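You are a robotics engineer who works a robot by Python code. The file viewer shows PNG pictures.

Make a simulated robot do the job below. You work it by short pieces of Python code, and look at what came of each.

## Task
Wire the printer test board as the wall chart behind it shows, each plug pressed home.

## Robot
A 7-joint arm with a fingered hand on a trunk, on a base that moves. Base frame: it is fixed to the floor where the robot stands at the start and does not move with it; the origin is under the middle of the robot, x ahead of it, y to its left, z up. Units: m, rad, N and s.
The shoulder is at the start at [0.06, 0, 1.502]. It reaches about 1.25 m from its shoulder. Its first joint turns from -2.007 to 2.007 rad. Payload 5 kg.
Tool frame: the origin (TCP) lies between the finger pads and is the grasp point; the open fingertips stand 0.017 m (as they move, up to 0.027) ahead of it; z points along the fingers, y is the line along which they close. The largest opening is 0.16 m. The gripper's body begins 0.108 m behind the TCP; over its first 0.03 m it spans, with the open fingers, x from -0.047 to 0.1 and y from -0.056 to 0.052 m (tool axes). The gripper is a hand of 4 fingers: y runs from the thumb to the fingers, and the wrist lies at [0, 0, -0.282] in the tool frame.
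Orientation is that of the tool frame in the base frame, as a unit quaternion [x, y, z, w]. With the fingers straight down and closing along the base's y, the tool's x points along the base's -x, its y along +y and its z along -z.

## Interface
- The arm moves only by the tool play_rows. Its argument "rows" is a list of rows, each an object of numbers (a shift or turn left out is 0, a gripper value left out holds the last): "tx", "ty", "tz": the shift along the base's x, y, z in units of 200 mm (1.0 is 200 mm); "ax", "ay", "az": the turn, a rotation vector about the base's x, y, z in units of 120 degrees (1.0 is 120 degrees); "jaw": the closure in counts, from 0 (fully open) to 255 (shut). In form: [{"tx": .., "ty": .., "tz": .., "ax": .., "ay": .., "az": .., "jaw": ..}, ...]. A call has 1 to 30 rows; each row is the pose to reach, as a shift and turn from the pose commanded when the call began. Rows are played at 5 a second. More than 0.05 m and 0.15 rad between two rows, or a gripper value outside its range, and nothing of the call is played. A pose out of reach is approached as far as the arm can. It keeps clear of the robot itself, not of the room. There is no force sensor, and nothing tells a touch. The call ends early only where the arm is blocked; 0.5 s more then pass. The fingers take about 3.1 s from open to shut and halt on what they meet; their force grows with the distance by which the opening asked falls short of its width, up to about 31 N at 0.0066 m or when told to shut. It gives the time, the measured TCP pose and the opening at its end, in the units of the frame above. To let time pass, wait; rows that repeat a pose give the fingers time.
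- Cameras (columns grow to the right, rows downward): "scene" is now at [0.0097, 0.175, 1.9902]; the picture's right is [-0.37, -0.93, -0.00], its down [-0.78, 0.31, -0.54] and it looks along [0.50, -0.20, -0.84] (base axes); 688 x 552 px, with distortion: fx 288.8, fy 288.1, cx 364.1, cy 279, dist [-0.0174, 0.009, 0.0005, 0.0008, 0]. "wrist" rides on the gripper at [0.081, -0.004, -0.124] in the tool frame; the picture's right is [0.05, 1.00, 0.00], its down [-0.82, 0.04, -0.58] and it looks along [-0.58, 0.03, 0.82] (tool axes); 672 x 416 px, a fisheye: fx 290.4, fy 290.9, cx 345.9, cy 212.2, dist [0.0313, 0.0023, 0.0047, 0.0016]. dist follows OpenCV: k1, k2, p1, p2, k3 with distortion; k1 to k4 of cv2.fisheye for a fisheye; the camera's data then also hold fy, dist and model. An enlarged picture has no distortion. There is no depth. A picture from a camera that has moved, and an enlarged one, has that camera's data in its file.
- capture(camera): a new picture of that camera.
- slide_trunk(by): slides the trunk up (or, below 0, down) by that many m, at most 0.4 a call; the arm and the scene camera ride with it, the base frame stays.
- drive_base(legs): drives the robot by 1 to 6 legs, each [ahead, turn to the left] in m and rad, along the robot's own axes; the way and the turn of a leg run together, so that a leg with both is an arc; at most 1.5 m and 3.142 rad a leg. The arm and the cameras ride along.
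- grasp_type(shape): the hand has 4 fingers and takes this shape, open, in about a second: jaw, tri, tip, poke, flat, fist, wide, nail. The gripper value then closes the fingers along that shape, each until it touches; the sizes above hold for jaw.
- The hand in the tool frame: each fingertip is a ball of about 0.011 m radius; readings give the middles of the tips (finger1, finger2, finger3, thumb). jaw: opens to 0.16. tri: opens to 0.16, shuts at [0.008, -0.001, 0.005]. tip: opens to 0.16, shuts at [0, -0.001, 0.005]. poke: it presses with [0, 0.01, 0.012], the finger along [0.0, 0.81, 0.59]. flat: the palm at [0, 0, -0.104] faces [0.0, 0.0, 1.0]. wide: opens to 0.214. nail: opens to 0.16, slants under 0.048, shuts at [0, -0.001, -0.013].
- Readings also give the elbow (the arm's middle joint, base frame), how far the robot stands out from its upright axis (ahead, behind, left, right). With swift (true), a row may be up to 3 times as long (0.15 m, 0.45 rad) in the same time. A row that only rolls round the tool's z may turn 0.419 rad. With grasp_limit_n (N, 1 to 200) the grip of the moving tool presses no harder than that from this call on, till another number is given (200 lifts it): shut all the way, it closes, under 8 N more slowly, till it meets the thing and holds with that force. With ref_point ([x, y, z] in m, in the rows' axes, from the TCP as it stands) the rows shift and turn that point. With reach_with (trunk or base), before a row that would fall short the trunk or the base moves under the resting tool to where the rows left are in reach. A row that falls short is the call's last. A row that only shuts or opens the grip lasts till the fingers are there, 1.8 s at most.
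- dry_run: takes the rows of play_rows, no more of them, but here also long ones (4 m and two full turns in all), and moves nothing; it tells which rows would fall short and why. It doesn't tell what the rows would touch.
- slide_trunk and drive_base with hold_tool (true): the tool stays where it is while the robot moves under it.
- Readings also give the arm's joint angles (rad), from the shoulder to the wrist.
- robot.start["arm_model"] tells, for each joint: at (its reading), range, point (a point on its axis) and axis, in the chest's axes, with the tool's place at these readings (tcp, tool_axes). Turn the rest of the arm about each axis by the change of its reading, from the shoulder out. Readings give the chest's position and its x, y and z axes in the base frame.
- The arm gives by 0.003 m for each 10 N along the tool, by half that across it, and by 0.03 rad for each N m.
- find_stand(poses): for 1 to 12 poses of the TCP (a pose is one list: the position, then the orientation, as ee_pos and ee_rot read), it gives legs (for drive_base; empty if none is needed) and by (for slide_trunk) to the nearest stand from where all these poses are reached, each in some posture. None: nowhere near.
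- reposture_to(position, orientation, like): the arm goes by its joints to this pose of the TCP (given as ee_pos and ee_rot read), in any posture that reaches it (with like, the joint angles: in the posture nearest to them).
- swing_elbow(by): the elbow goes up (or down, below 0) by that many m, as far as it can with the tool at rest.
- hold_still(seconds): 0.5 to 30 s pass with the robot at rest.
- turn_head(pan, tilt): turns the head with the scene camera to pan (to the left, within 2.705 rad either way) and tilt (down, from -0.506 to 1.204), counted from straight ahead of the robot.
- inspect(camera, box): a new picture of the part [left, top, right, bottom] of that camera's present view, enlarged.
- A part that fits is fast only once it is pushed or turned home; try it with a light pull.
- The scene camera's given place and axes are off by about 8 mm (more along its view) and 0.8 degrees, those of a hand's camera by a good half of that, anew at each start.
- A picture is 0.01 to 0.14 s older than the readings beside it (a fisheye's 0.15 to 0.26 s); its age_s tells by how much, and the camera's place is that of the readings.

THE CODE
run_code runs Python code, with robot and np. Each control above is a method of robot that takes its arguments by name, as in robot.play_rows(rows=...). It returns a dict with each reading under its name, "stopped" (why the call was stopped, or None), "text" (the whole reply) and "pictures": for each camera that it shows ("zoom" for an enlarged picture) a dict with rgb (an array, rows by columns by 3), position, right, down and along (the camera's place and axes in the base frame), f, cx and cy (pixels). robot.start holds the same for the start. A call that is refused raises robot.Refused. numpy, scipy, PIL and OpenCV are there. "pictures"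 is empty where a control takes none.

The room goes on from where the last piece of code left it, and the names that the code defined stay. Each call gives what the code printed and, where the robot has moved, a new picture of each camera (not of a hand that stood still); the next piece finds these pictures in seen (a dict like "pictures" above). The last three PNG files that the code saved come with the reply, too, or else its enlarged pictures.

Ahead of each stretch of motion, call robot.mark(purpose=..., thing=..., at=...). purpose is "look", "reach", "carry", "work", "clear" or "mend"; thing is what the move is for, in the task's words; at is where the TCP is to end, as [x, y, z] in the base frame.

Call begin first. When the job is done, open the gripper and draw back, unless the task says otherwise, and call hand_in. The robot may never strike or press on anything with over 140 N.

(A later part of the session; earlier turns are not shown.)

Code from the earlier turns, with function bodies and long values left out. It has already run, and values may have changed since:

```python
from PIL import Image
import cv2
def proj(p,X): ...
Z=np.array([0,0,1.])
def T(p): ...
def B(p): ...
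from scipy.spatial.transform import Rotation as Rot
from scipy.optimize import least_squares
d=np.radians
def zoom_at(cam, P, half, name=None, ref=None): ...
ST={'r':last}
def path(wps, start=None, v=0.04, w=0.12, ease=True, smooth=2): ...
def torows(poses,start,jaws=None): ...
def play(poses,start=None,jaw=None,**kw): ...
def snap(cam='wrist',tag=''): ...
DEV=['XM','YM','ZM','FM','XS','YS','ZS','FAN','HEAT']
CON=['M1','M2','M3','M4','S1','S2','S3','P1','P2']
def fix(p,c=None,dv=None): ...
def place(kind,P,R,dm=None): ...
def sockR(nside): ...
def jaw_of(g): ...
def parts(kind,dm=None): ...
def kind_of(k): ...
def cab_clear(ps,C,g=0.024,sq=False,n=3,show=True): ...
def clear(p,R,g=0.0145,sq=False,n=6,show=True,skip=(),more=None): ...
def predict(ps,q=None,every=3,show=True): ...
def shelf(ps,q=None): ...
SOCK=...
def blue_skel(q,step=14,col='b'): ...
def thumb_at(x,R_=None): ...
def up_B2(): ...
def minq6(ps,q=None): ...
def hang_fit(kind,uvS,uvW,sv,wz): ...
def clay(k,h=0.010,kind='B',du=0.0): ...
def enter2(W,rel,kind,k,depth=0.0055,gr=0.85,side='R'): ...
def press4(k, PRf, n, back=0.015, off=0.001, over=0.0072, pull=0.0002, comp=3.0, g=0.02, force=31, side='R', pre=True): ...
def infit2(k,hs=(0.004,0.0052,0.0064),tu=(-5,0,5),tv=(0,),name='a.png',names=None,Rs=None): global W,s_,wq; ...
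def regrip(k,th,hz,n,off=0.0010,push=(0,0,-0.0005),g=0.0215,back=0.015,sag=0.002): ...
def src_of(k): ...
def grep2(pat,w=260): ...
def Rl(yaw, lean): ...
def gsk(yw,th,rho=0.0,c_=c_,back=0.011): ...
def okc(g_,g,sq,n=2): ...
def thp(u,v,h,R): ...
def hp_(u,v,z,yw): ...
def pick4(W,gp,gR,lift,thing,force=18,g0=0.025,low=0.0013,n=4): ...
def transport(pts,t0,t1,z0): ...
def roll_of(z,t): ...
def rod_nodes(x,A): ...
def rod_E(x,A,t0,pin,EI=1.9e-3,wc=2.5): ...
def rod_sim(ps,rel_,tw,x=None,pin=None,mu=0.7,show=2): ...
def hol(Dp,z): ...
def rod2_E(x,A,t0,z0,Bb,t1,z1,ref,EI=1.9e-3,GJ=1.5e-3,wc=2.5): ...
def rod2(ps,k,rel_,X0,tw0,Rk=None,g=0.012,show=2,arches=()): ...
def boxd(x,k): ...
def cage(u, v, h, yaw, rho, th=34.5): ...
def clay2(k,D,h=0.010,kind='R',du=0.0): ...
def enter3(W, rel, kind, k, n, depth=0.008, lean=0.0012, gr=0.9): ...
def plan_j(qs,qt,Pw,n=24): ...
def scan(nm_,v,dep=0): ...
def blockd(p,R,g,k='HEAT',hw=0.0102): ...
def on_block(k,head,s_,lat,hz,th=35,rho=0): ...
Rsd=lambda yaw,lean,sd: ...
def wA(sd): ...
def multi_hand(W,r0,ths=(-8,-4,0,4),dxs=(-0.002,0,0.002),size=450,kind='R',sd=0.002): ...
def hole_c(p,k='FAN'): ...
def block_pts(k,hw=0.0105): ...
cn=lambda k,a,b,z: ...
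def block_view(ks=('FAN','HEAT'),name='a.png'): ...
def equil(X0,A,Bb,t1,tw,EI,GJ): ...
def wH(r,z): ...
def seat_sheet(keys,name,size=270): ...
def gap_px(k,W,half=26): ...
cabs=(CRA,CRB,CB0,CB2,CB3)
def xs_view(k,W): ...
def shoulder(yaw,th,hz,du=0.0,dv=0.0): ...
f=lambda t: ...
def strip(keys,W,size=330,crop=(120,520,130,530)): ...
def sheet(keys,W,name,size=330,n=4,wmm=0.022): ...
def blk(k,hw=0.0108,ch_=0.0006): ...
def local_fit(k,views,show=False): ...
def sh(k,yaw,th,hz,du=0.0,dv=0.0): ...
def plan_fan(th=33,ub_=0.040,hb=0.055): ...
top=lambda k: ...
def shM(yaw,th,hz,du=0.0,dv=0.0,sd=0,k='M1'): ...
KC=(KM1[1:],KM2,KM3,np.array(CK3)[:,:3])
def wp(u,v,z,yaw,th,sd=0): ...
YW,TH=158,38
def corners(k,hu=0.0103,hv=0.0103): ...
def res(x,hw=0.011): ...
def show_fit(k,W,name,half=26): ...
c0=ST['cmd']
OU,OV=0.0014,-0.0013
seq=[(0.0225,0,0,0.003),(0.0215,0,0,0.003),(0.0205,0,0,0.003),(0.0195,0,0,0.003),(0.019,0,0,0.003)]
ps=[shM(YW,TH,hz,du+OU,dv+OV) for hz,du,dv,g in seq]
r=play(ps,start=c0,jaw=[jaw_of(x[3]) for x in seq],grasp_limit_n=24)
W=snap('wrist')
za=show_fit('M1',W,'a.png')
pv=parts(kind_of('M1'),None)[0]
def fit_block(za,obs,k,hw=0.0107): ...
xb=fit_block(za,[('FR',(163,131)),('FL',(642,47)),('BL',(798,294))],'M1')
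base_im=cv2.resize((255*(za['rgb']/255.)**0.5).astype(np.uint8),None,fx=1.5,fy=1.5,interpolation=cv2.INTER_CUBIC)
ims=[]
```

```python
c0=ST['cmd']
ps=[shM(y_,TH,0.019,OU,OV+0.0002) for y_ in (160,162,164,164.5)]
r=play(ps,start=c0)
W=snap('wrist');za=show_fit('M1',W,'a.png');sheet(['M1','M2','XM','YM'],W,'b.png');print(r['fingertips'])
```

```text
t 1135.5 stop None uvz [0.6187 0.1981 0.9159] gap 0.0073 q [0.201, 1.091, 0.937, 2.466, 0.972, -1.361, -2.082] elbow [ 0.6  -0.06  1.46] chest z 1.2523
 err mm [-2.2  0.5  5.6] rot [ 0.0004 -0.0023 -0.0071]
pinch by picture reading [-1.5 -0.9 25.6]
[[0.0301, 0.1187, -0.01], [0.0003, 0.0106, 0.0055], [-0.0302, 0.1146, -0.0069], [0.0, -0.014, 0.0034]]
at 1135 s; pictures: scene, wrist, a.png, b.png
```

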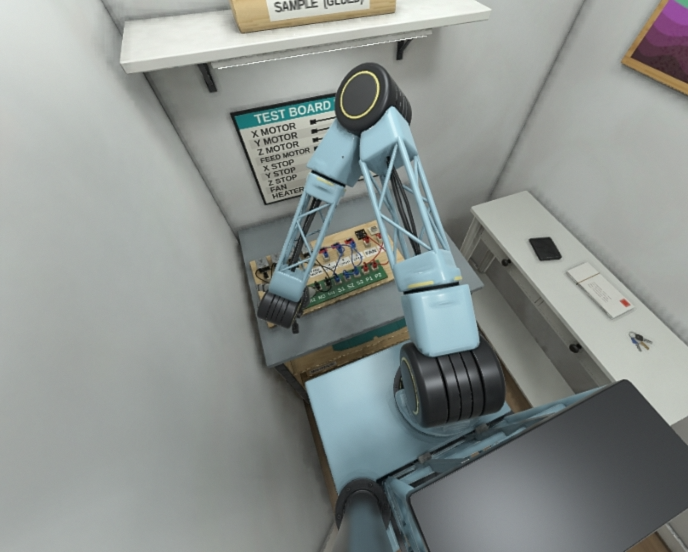

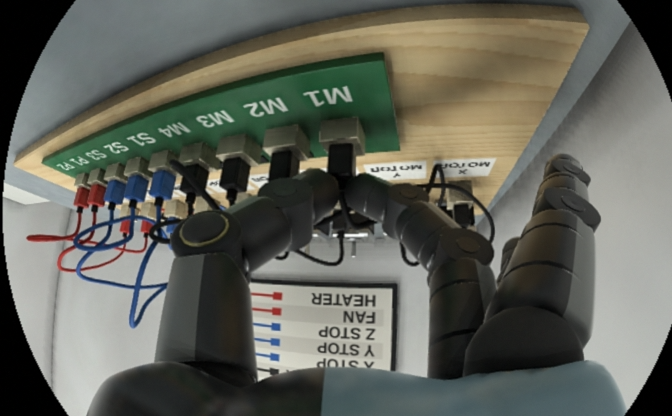

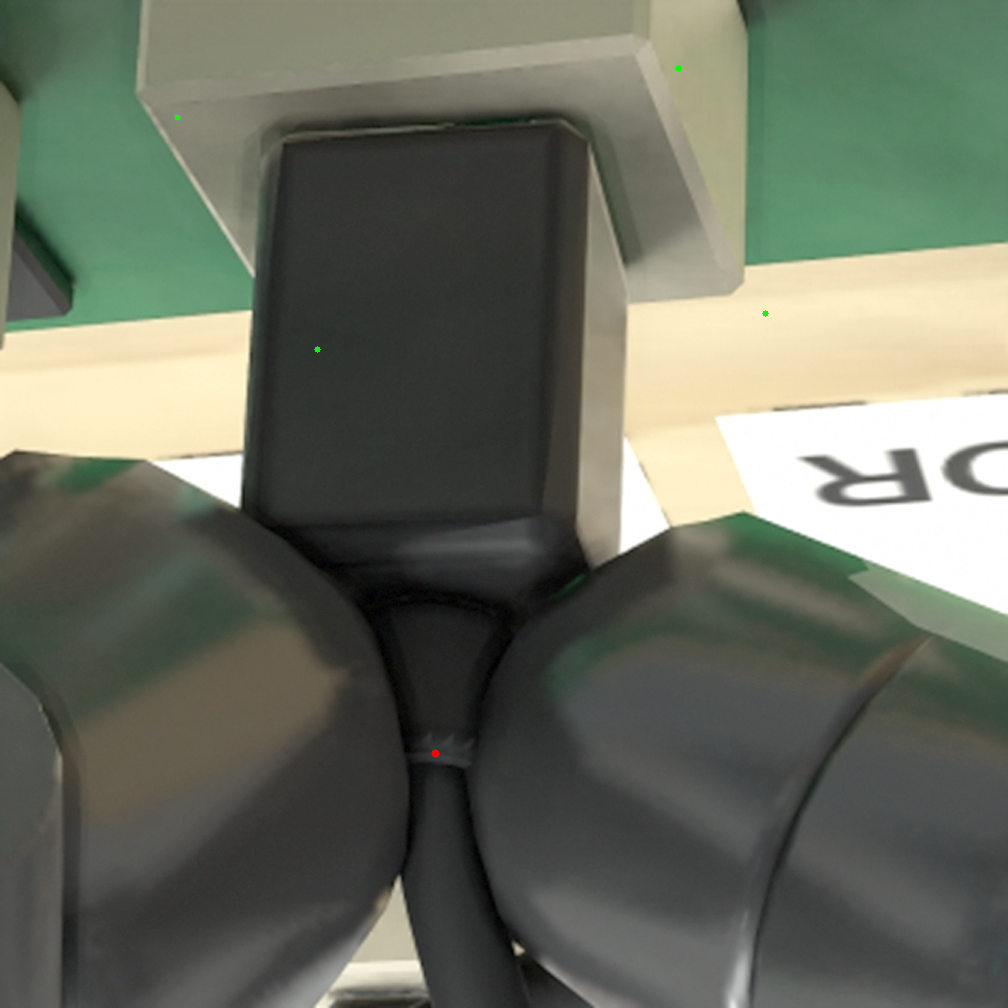

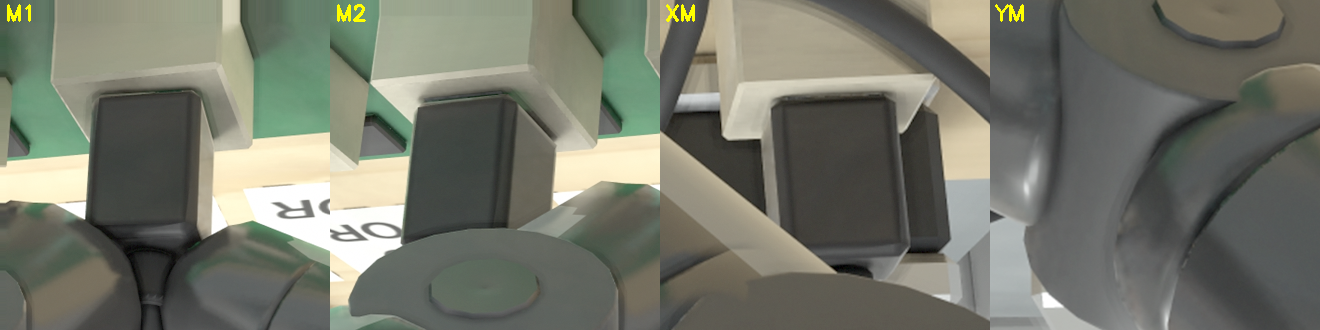

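```python
c0=ST['cmd']
seq=[(164.5,0.021,0,0,0.003),(164,0.0225,0,0,0.007),(163,0.0245,0,0,0.0105),(162,0.027,-0.001,0.0003,0.0115),(161,0.031,-0.004,0.0012,0.0115)]
ps=[shM(y_,TH,hz,du+OU,dv+OV+0.0003) for y_,hz,du,dv,g in seq]
robot.mark(purpose='clear',thing='M1 plug',at=[float(x) for x in ps[-1][0]])
r=play(ps,start=c0,jaw=[jaw_of(x[4]) for x in seq])
W=snap('wrist');za=show_fit('M1',W,'a.png');sheet(['M1','M2','XM','YM'],W,'b.png');print(r['fingertips'])
```

```text
t 1136.8 stop None uvz [0.6155 0.1996 0.9229] gap 0.0119 q [0.185, 1.082, 0.955, 2.459, 1.031, -1.381, -2.049] elbow [ 0.6  -0.05  1.46] chest z 1.2535
 err mm [-1.5  0.6  0.6] rot [ 0.0016 -0.0006 -0.0002]
pinch by picture reading [-5.2  0.7 31.6]
[[0.0304, 0.1244, -0.0149], [-0.0002, 0.0166, 0.0056], [-0.0305, 0.1244, -0.0138], [0.0, -0.0195, 0.0039]]
at 1137 s; pictures: scene, wrist, a.png, b.png
```

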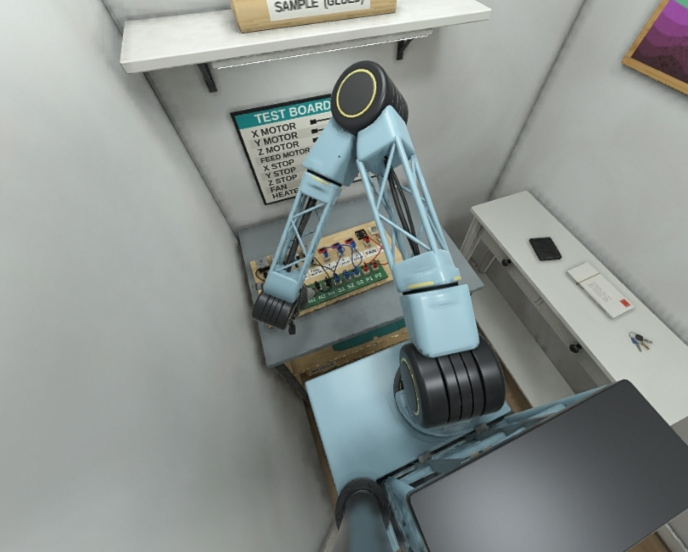

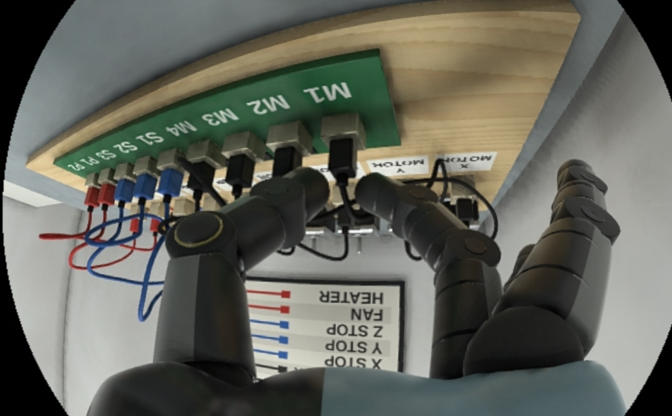

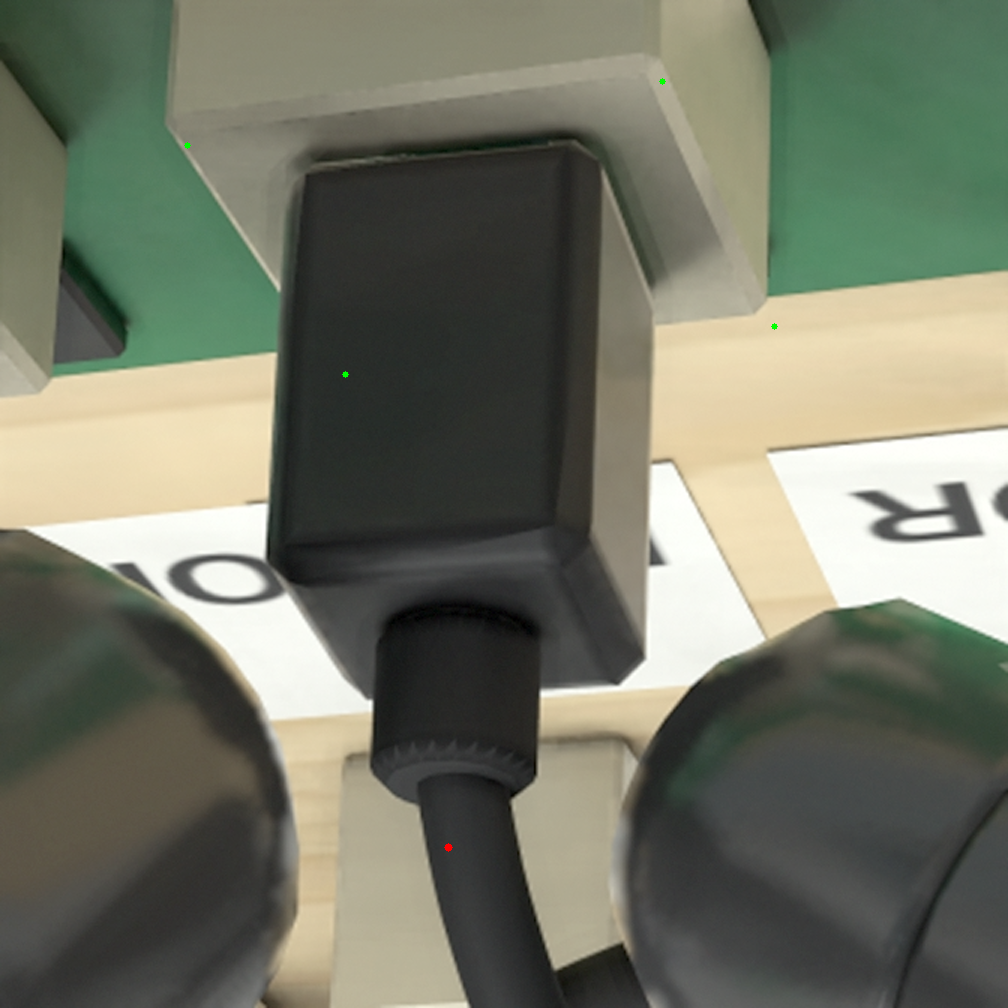

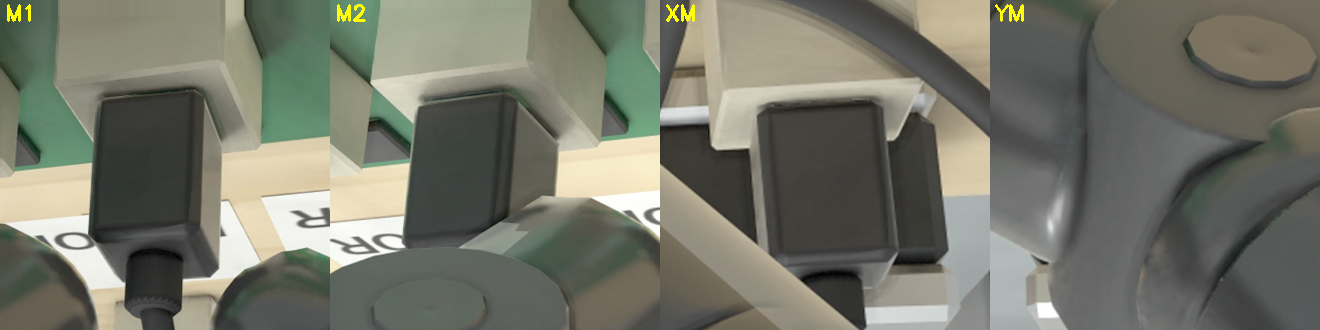

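```python
def seam(keys,W,name,wmm=0.014,size=440,n=3,dz=0.001):
    ims=[]
    for k in keys:
        c=B(SOCK[k])+Z*dz;z_=zoom_at('wrist',c,18,None,W);q_=fix(z_);uv=proj(q_,c);h=int(q_['f']*wmm/np.linalg.norm(c-q_['position']))
        im=cv2.getRectSubPix((255*(z_['rgb']/255.)**0.55).astype(np.uint8),(2*h,2*h),(float(uv[0]),float(uv[1])));im=cv2.resize(im,(size,size),interpolation=cv2.INTER_CUBIC)
        dd=T(q_['position']-c);cv2.putText(im,'%s el %.0f'%(k,np.degrees(np.arctan2(dd[2],np.hypot(*dd[:2])))),(5,size-10),0,0.7,(255,255,0),2);ims.append(im)
    while len(ims)%n: ims.append(np.zeros_like(ims[0]))
    Image.fromarray(np.vstack([np.hstack(ims[i:i+n]) for i in range(0,len(ims),n)])).save(name)
seam(['M1','M2','M3','M4','S1','S2','S3','P1','XM'],W,'a.png')
```

```text
at 1137 s; pictures: a.png
```

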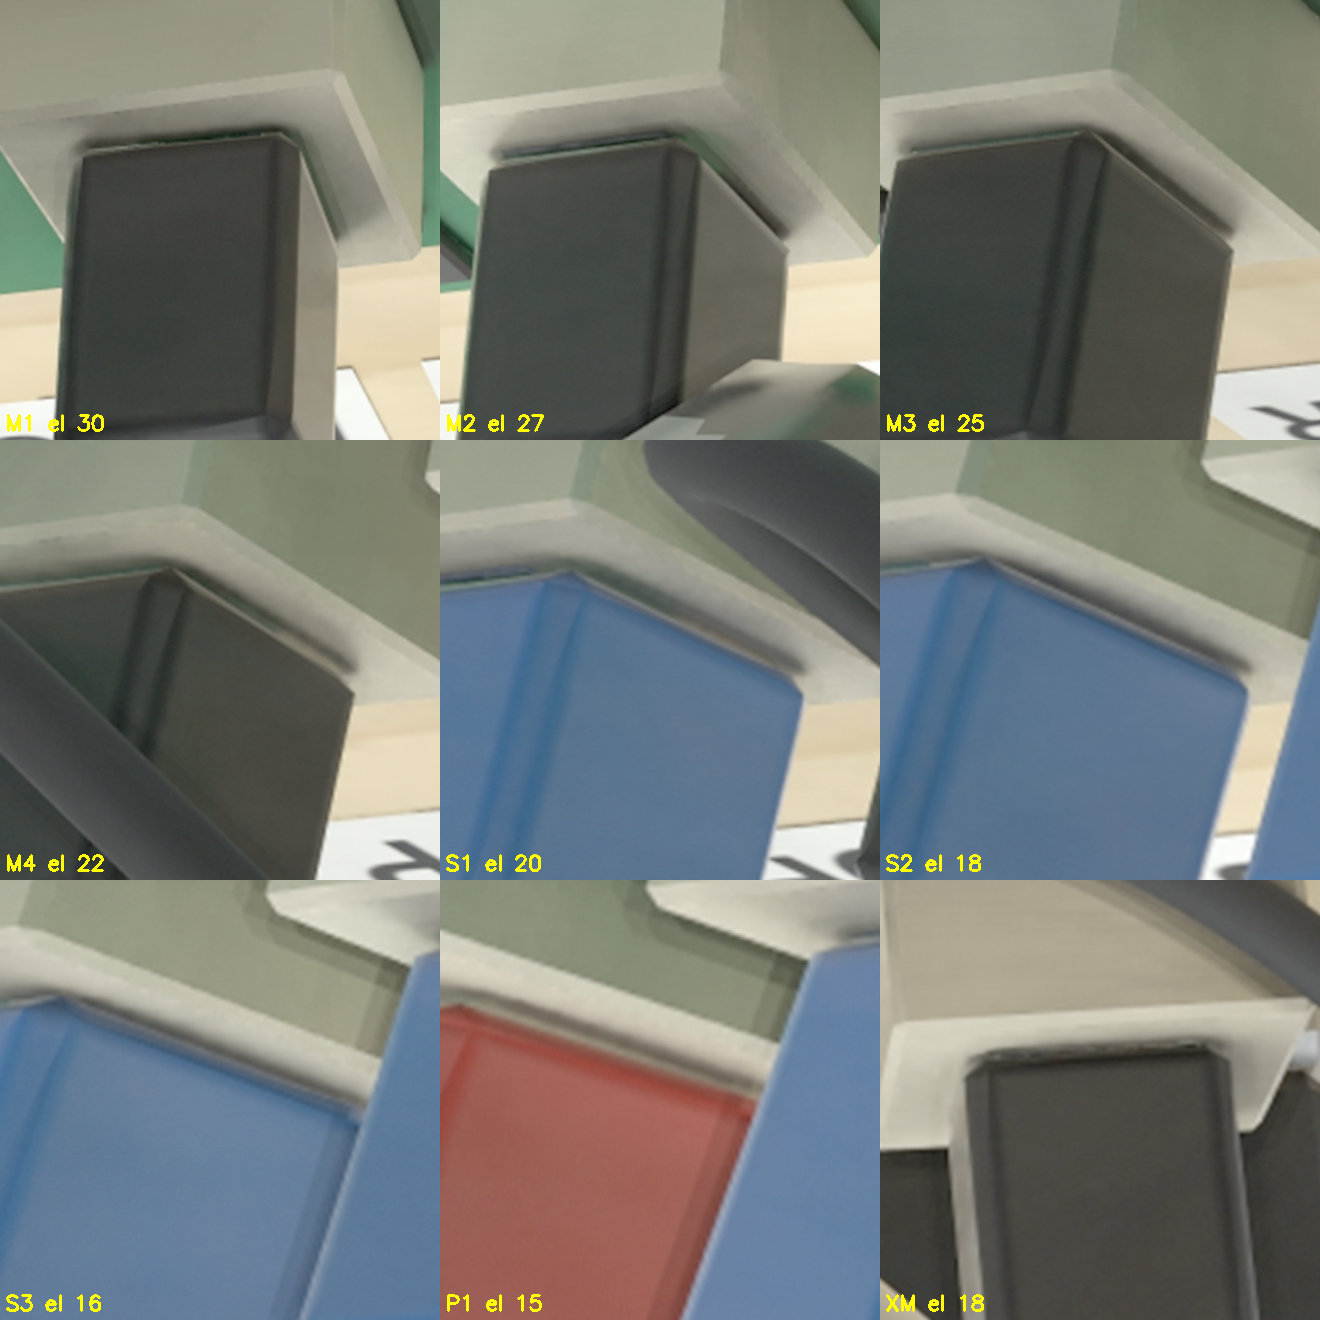

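```python
c0=ST['cmd']
outs=[shM(160,TH,0.038,-0.016+OU,0.004+OV),shM(158,TH,0.052,-0.034,0.006),wp(0.573,0.19,0.995,150,31),wp(0.59,0.11,1.085,118,12),wp(0.59,-0.16,1.14,85,3)]
ps1=path(outs[:2],start=c0,v=0.012,ease=False)
ps2=path(outs[2:],start=outs[1],v=0.04)
ps=ps1+ps2;print(len(ps1),len(ps2))
qq=predict(ps,every=3);shelf(ps)
gs=[0.0115]*len(ps1)+[float(np.interp(T(p)[2],[0.96,1.02,1.10],[0.012,0.05,0.16])) for p,R in ps2];print(np.round(gs,3))
print(min((clear(p,R,min(g,0.16),False,show=False)[0],i) for i,((p,R),g) in enumerate(zip(ps,gs))))
for C in list(cabs)+list(KC):
    print(min((cab_clear([x],C,g,False,show=False)[0][0],i) for i,(x,g) in enumerate(zip(ps,gs))),end=' ')
print();print(robot.dry_run(rows=torows(ps,c0,[None]*len(ps)))['text'][:300])
```

```text
4 17
0 [ 0.18  1.08  0.97  2.47  1.05 -1.39 -2.03] [ 0.6  -0.04  1.47] 
3 [ 0.15  1.06  1.01  2.49  1.13 -1.43 -1.98] [ 0.6  -0.03  1.48] 
6 [ 0.33  0.96  1.23  2.47  1.46 -1.35 -2.04] [ 0.56 -0.1   1.53] 
9 [ 0.58  0.92  1.42  2.4   1.73 -1.29 -2.1 ] [ 0.51 -0.18  1.55] 
12 [ 0.82  0.94  1.54  2.34  1.92 -1.29 -2.14] [ 0.46 -0.26  1.55] 
15 [ 1.1   0.94  1.63  2.33  1.99 -1.29 -2.17] [ 0.37 -0.34  1.55] 
18 [ 1.4   0.99  1.68  2.29  2.03 -1.33 -2.27] [ 0.26 -0.4   1.53] 
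20 [ 1.49  1.02  1.68  2.25  2.04 -1.35 -2.32] [ 0.23 -0.42  1.52] 
  elbow max v -0.03 max u 0.60  min q6 -1.43  q7 -2.32..-1.98  q5 1.05..2.04
  shelf (with 5 cm for brackets) 0.097  left wall 0.046
[0.012 0.012 0.012 0.012 0.012 0.027 0.04  0.055 0.078 0.099 0.117 0.133 0.147 0.16  0.16  0.16  0.16  0.16  0.16  0.16  0.16 ]
((5.8, 'f2tip', 'bootM1'), 0)
(np.float64(134.6), 19) (np.float64(175.0), 18) (np.float64(79.6), 0) (np.float64(117.5), 0) (np.float64(110.5), 15) (np.float64(5.6), 0) (np.float64(13.2), 0) (np.float64(25.1), 0) (np.float64(66.8), 0) 
every row is in reach
fingertips at the last pose, as now bent (base frame): [[0.675, -0.274, 1.153], [0.564, -0.274, 1.134], [0.659, -0.332, 1.155], [0.529, -0.264, 1.136]]
at 1137 s; pictures: scene, wrist
```

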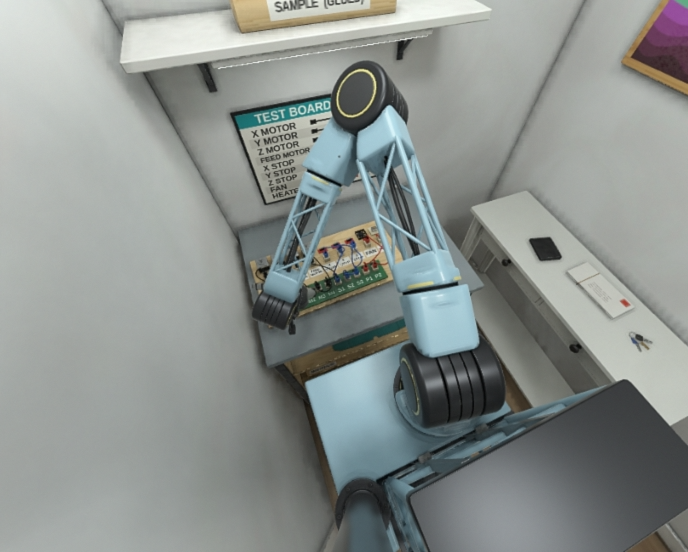

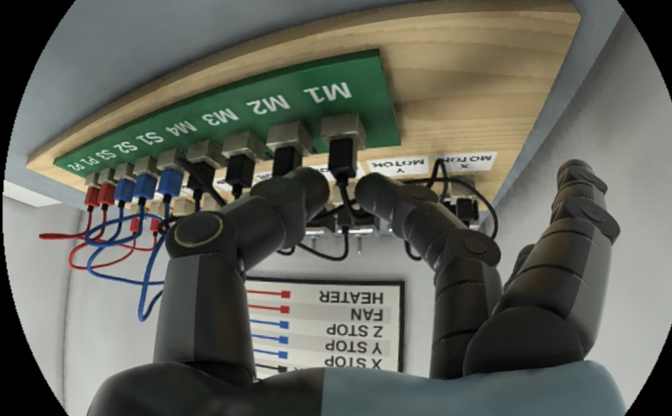

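```python
robot.mark(purpose='clear',thing='printer test board',at=[float(x) for x in ps[-1][0]])
r=play(ps,start=c0,jaw=[jaw_of(g) if g<0.16 else 0.0 for g in gs])
s=snap('scene');q=fix(s)
z_=zoom_at('scene',B([0.69,0.05,0.89]),92,'a.png',q)
seat_sheet(DEV+CON,'b.png')
zc=zoom_at('scene',B([1.035,0.0,1.17]),100,'c.png',q)
print(r['finger_gap'])
```

```text
t 1141.5 stop None uvz [ 0.5871 -0.1589  1.1375] gap 0.1572 q [1.494, 0.995, 1.669, 2.257, 2.053, -1.318, -2.328] elbow [ 0.22 -0.41  1.53] chest z 1.2533
 err mm [-2.9  1.1 -2.5] rot [ 0.0053 -0.0027  0.0039]
0.1572
at 1141 s; pictures: scene, wrist, a.png, b.png, c.png
```

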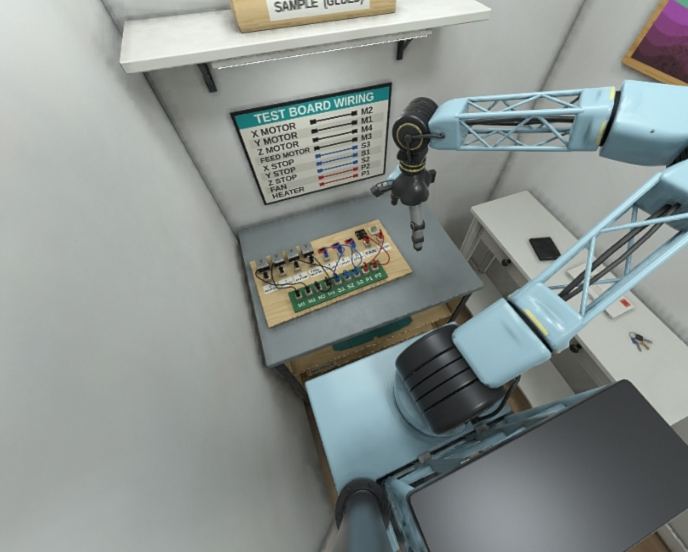

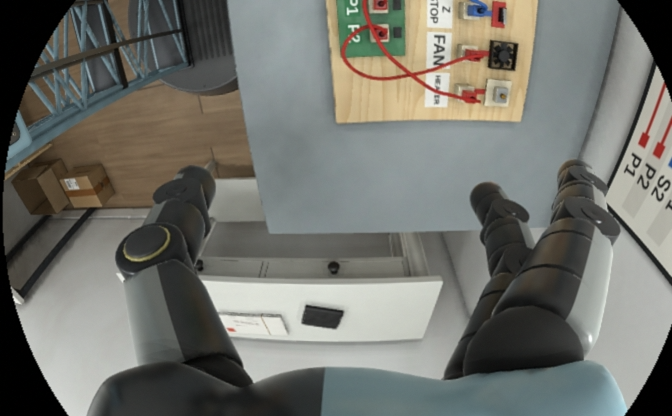

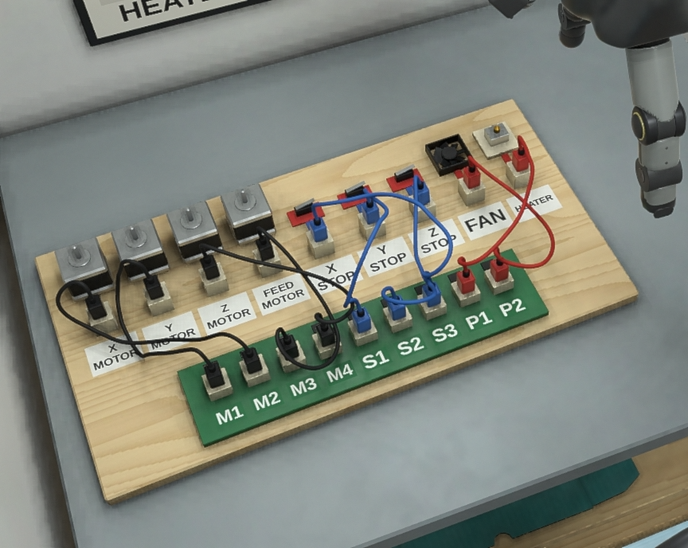

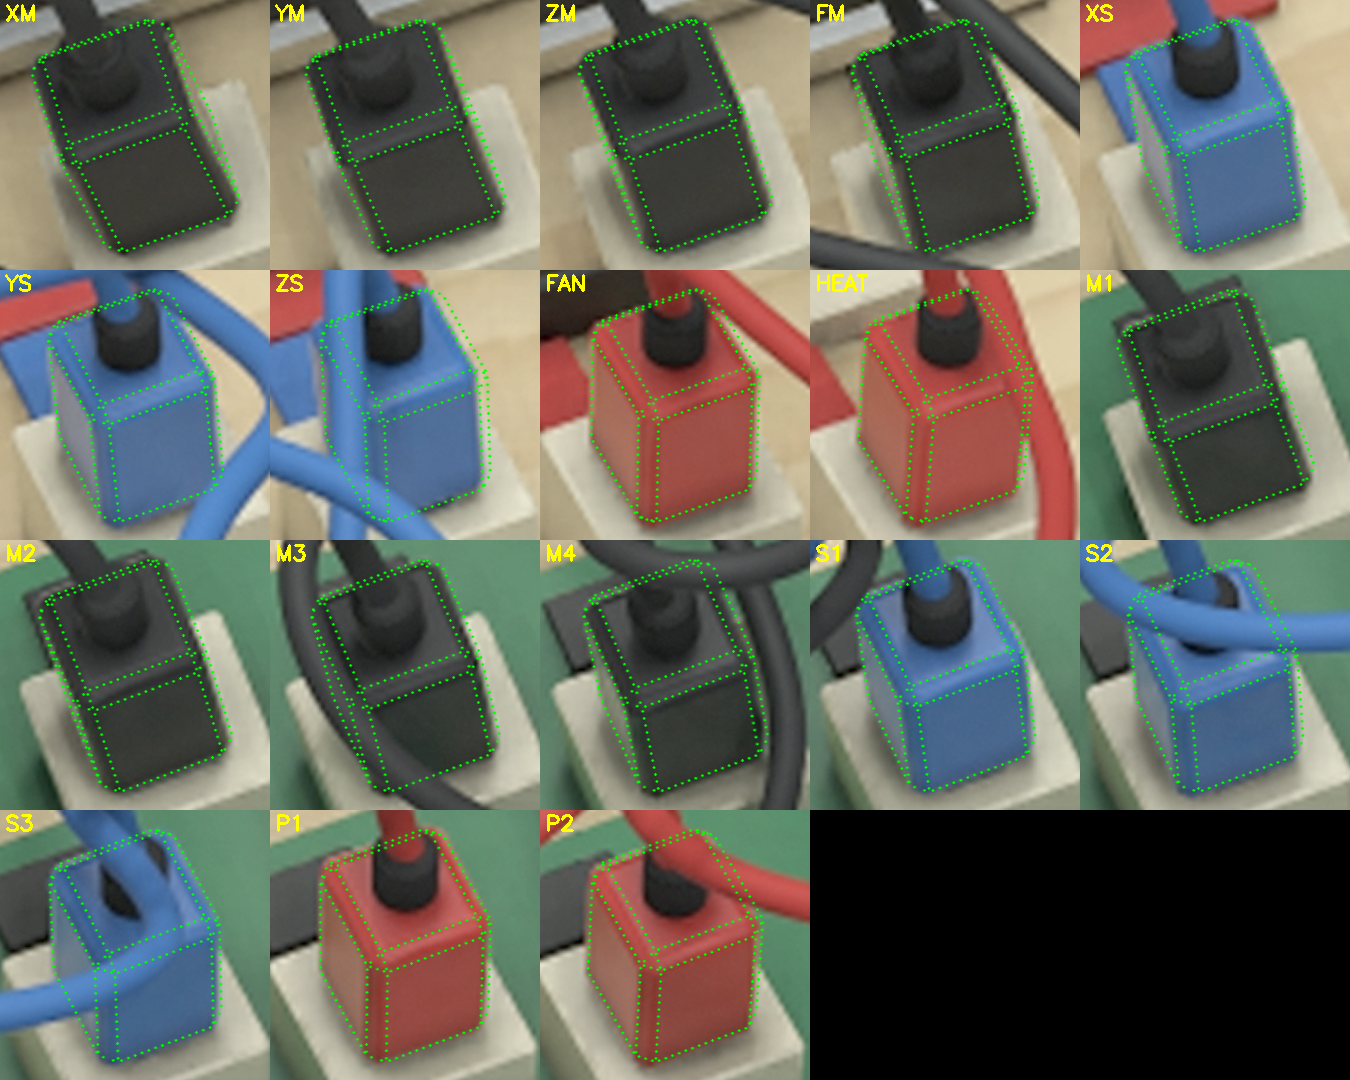

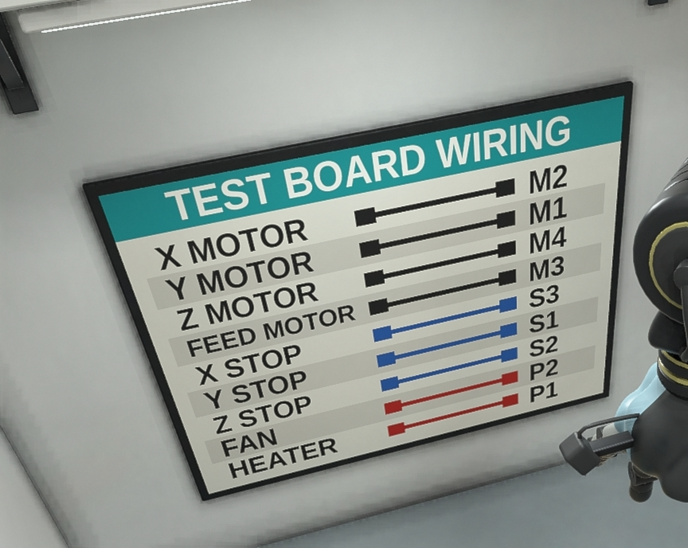

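```python
zoom_at('scene',B([0.68,0.03,0.93]),36,'a.png',q)
zoom_at('scene',B([0.68,-0.11,0.92]),34,'b.png',q)
zoom_at('scene',B([0.68,0.19,0.91]),44,'c.png',q)
```

```text
at 1141 s; pictures: a.png, b.png, c.png
```

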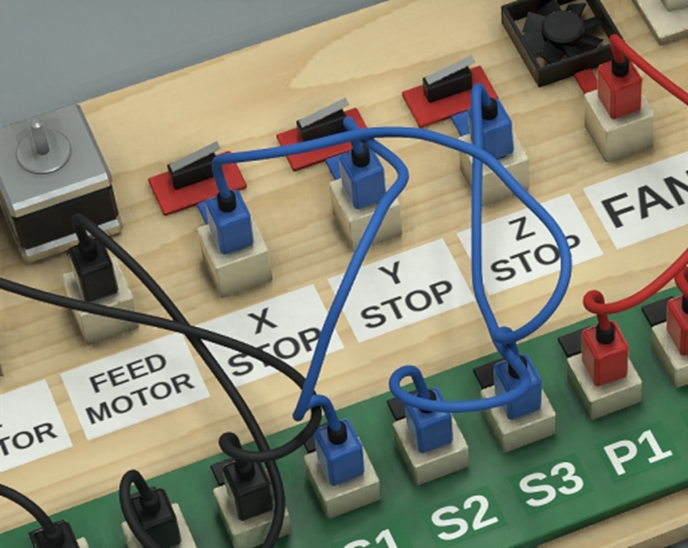

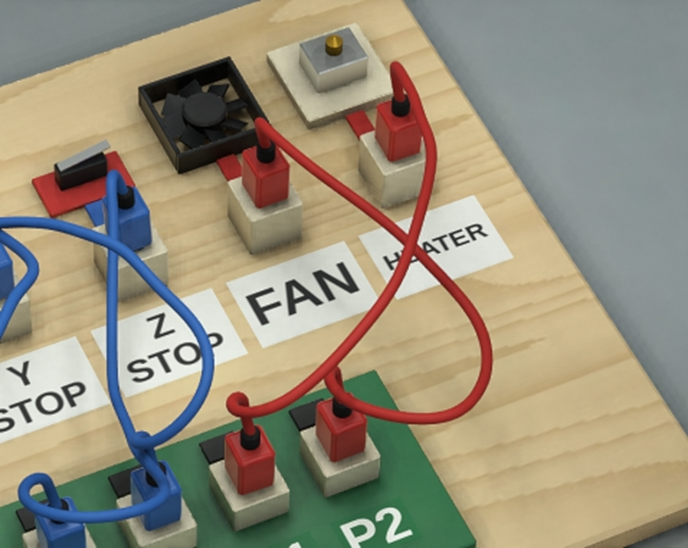

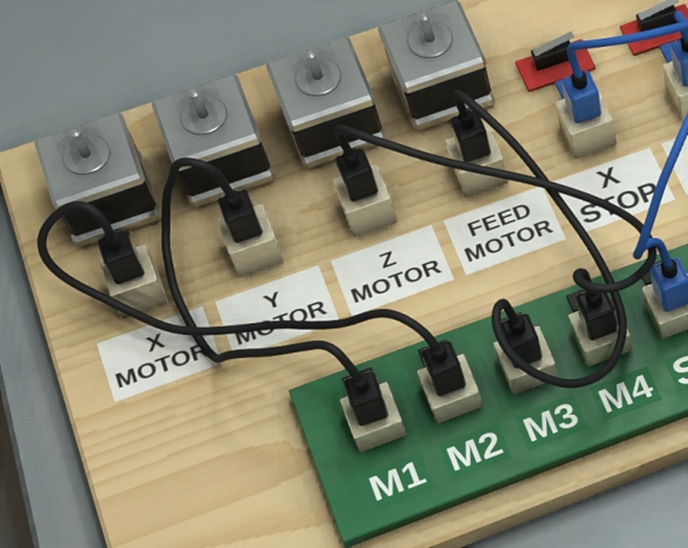

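Request:
hand_in()

```text
Handed in.
```

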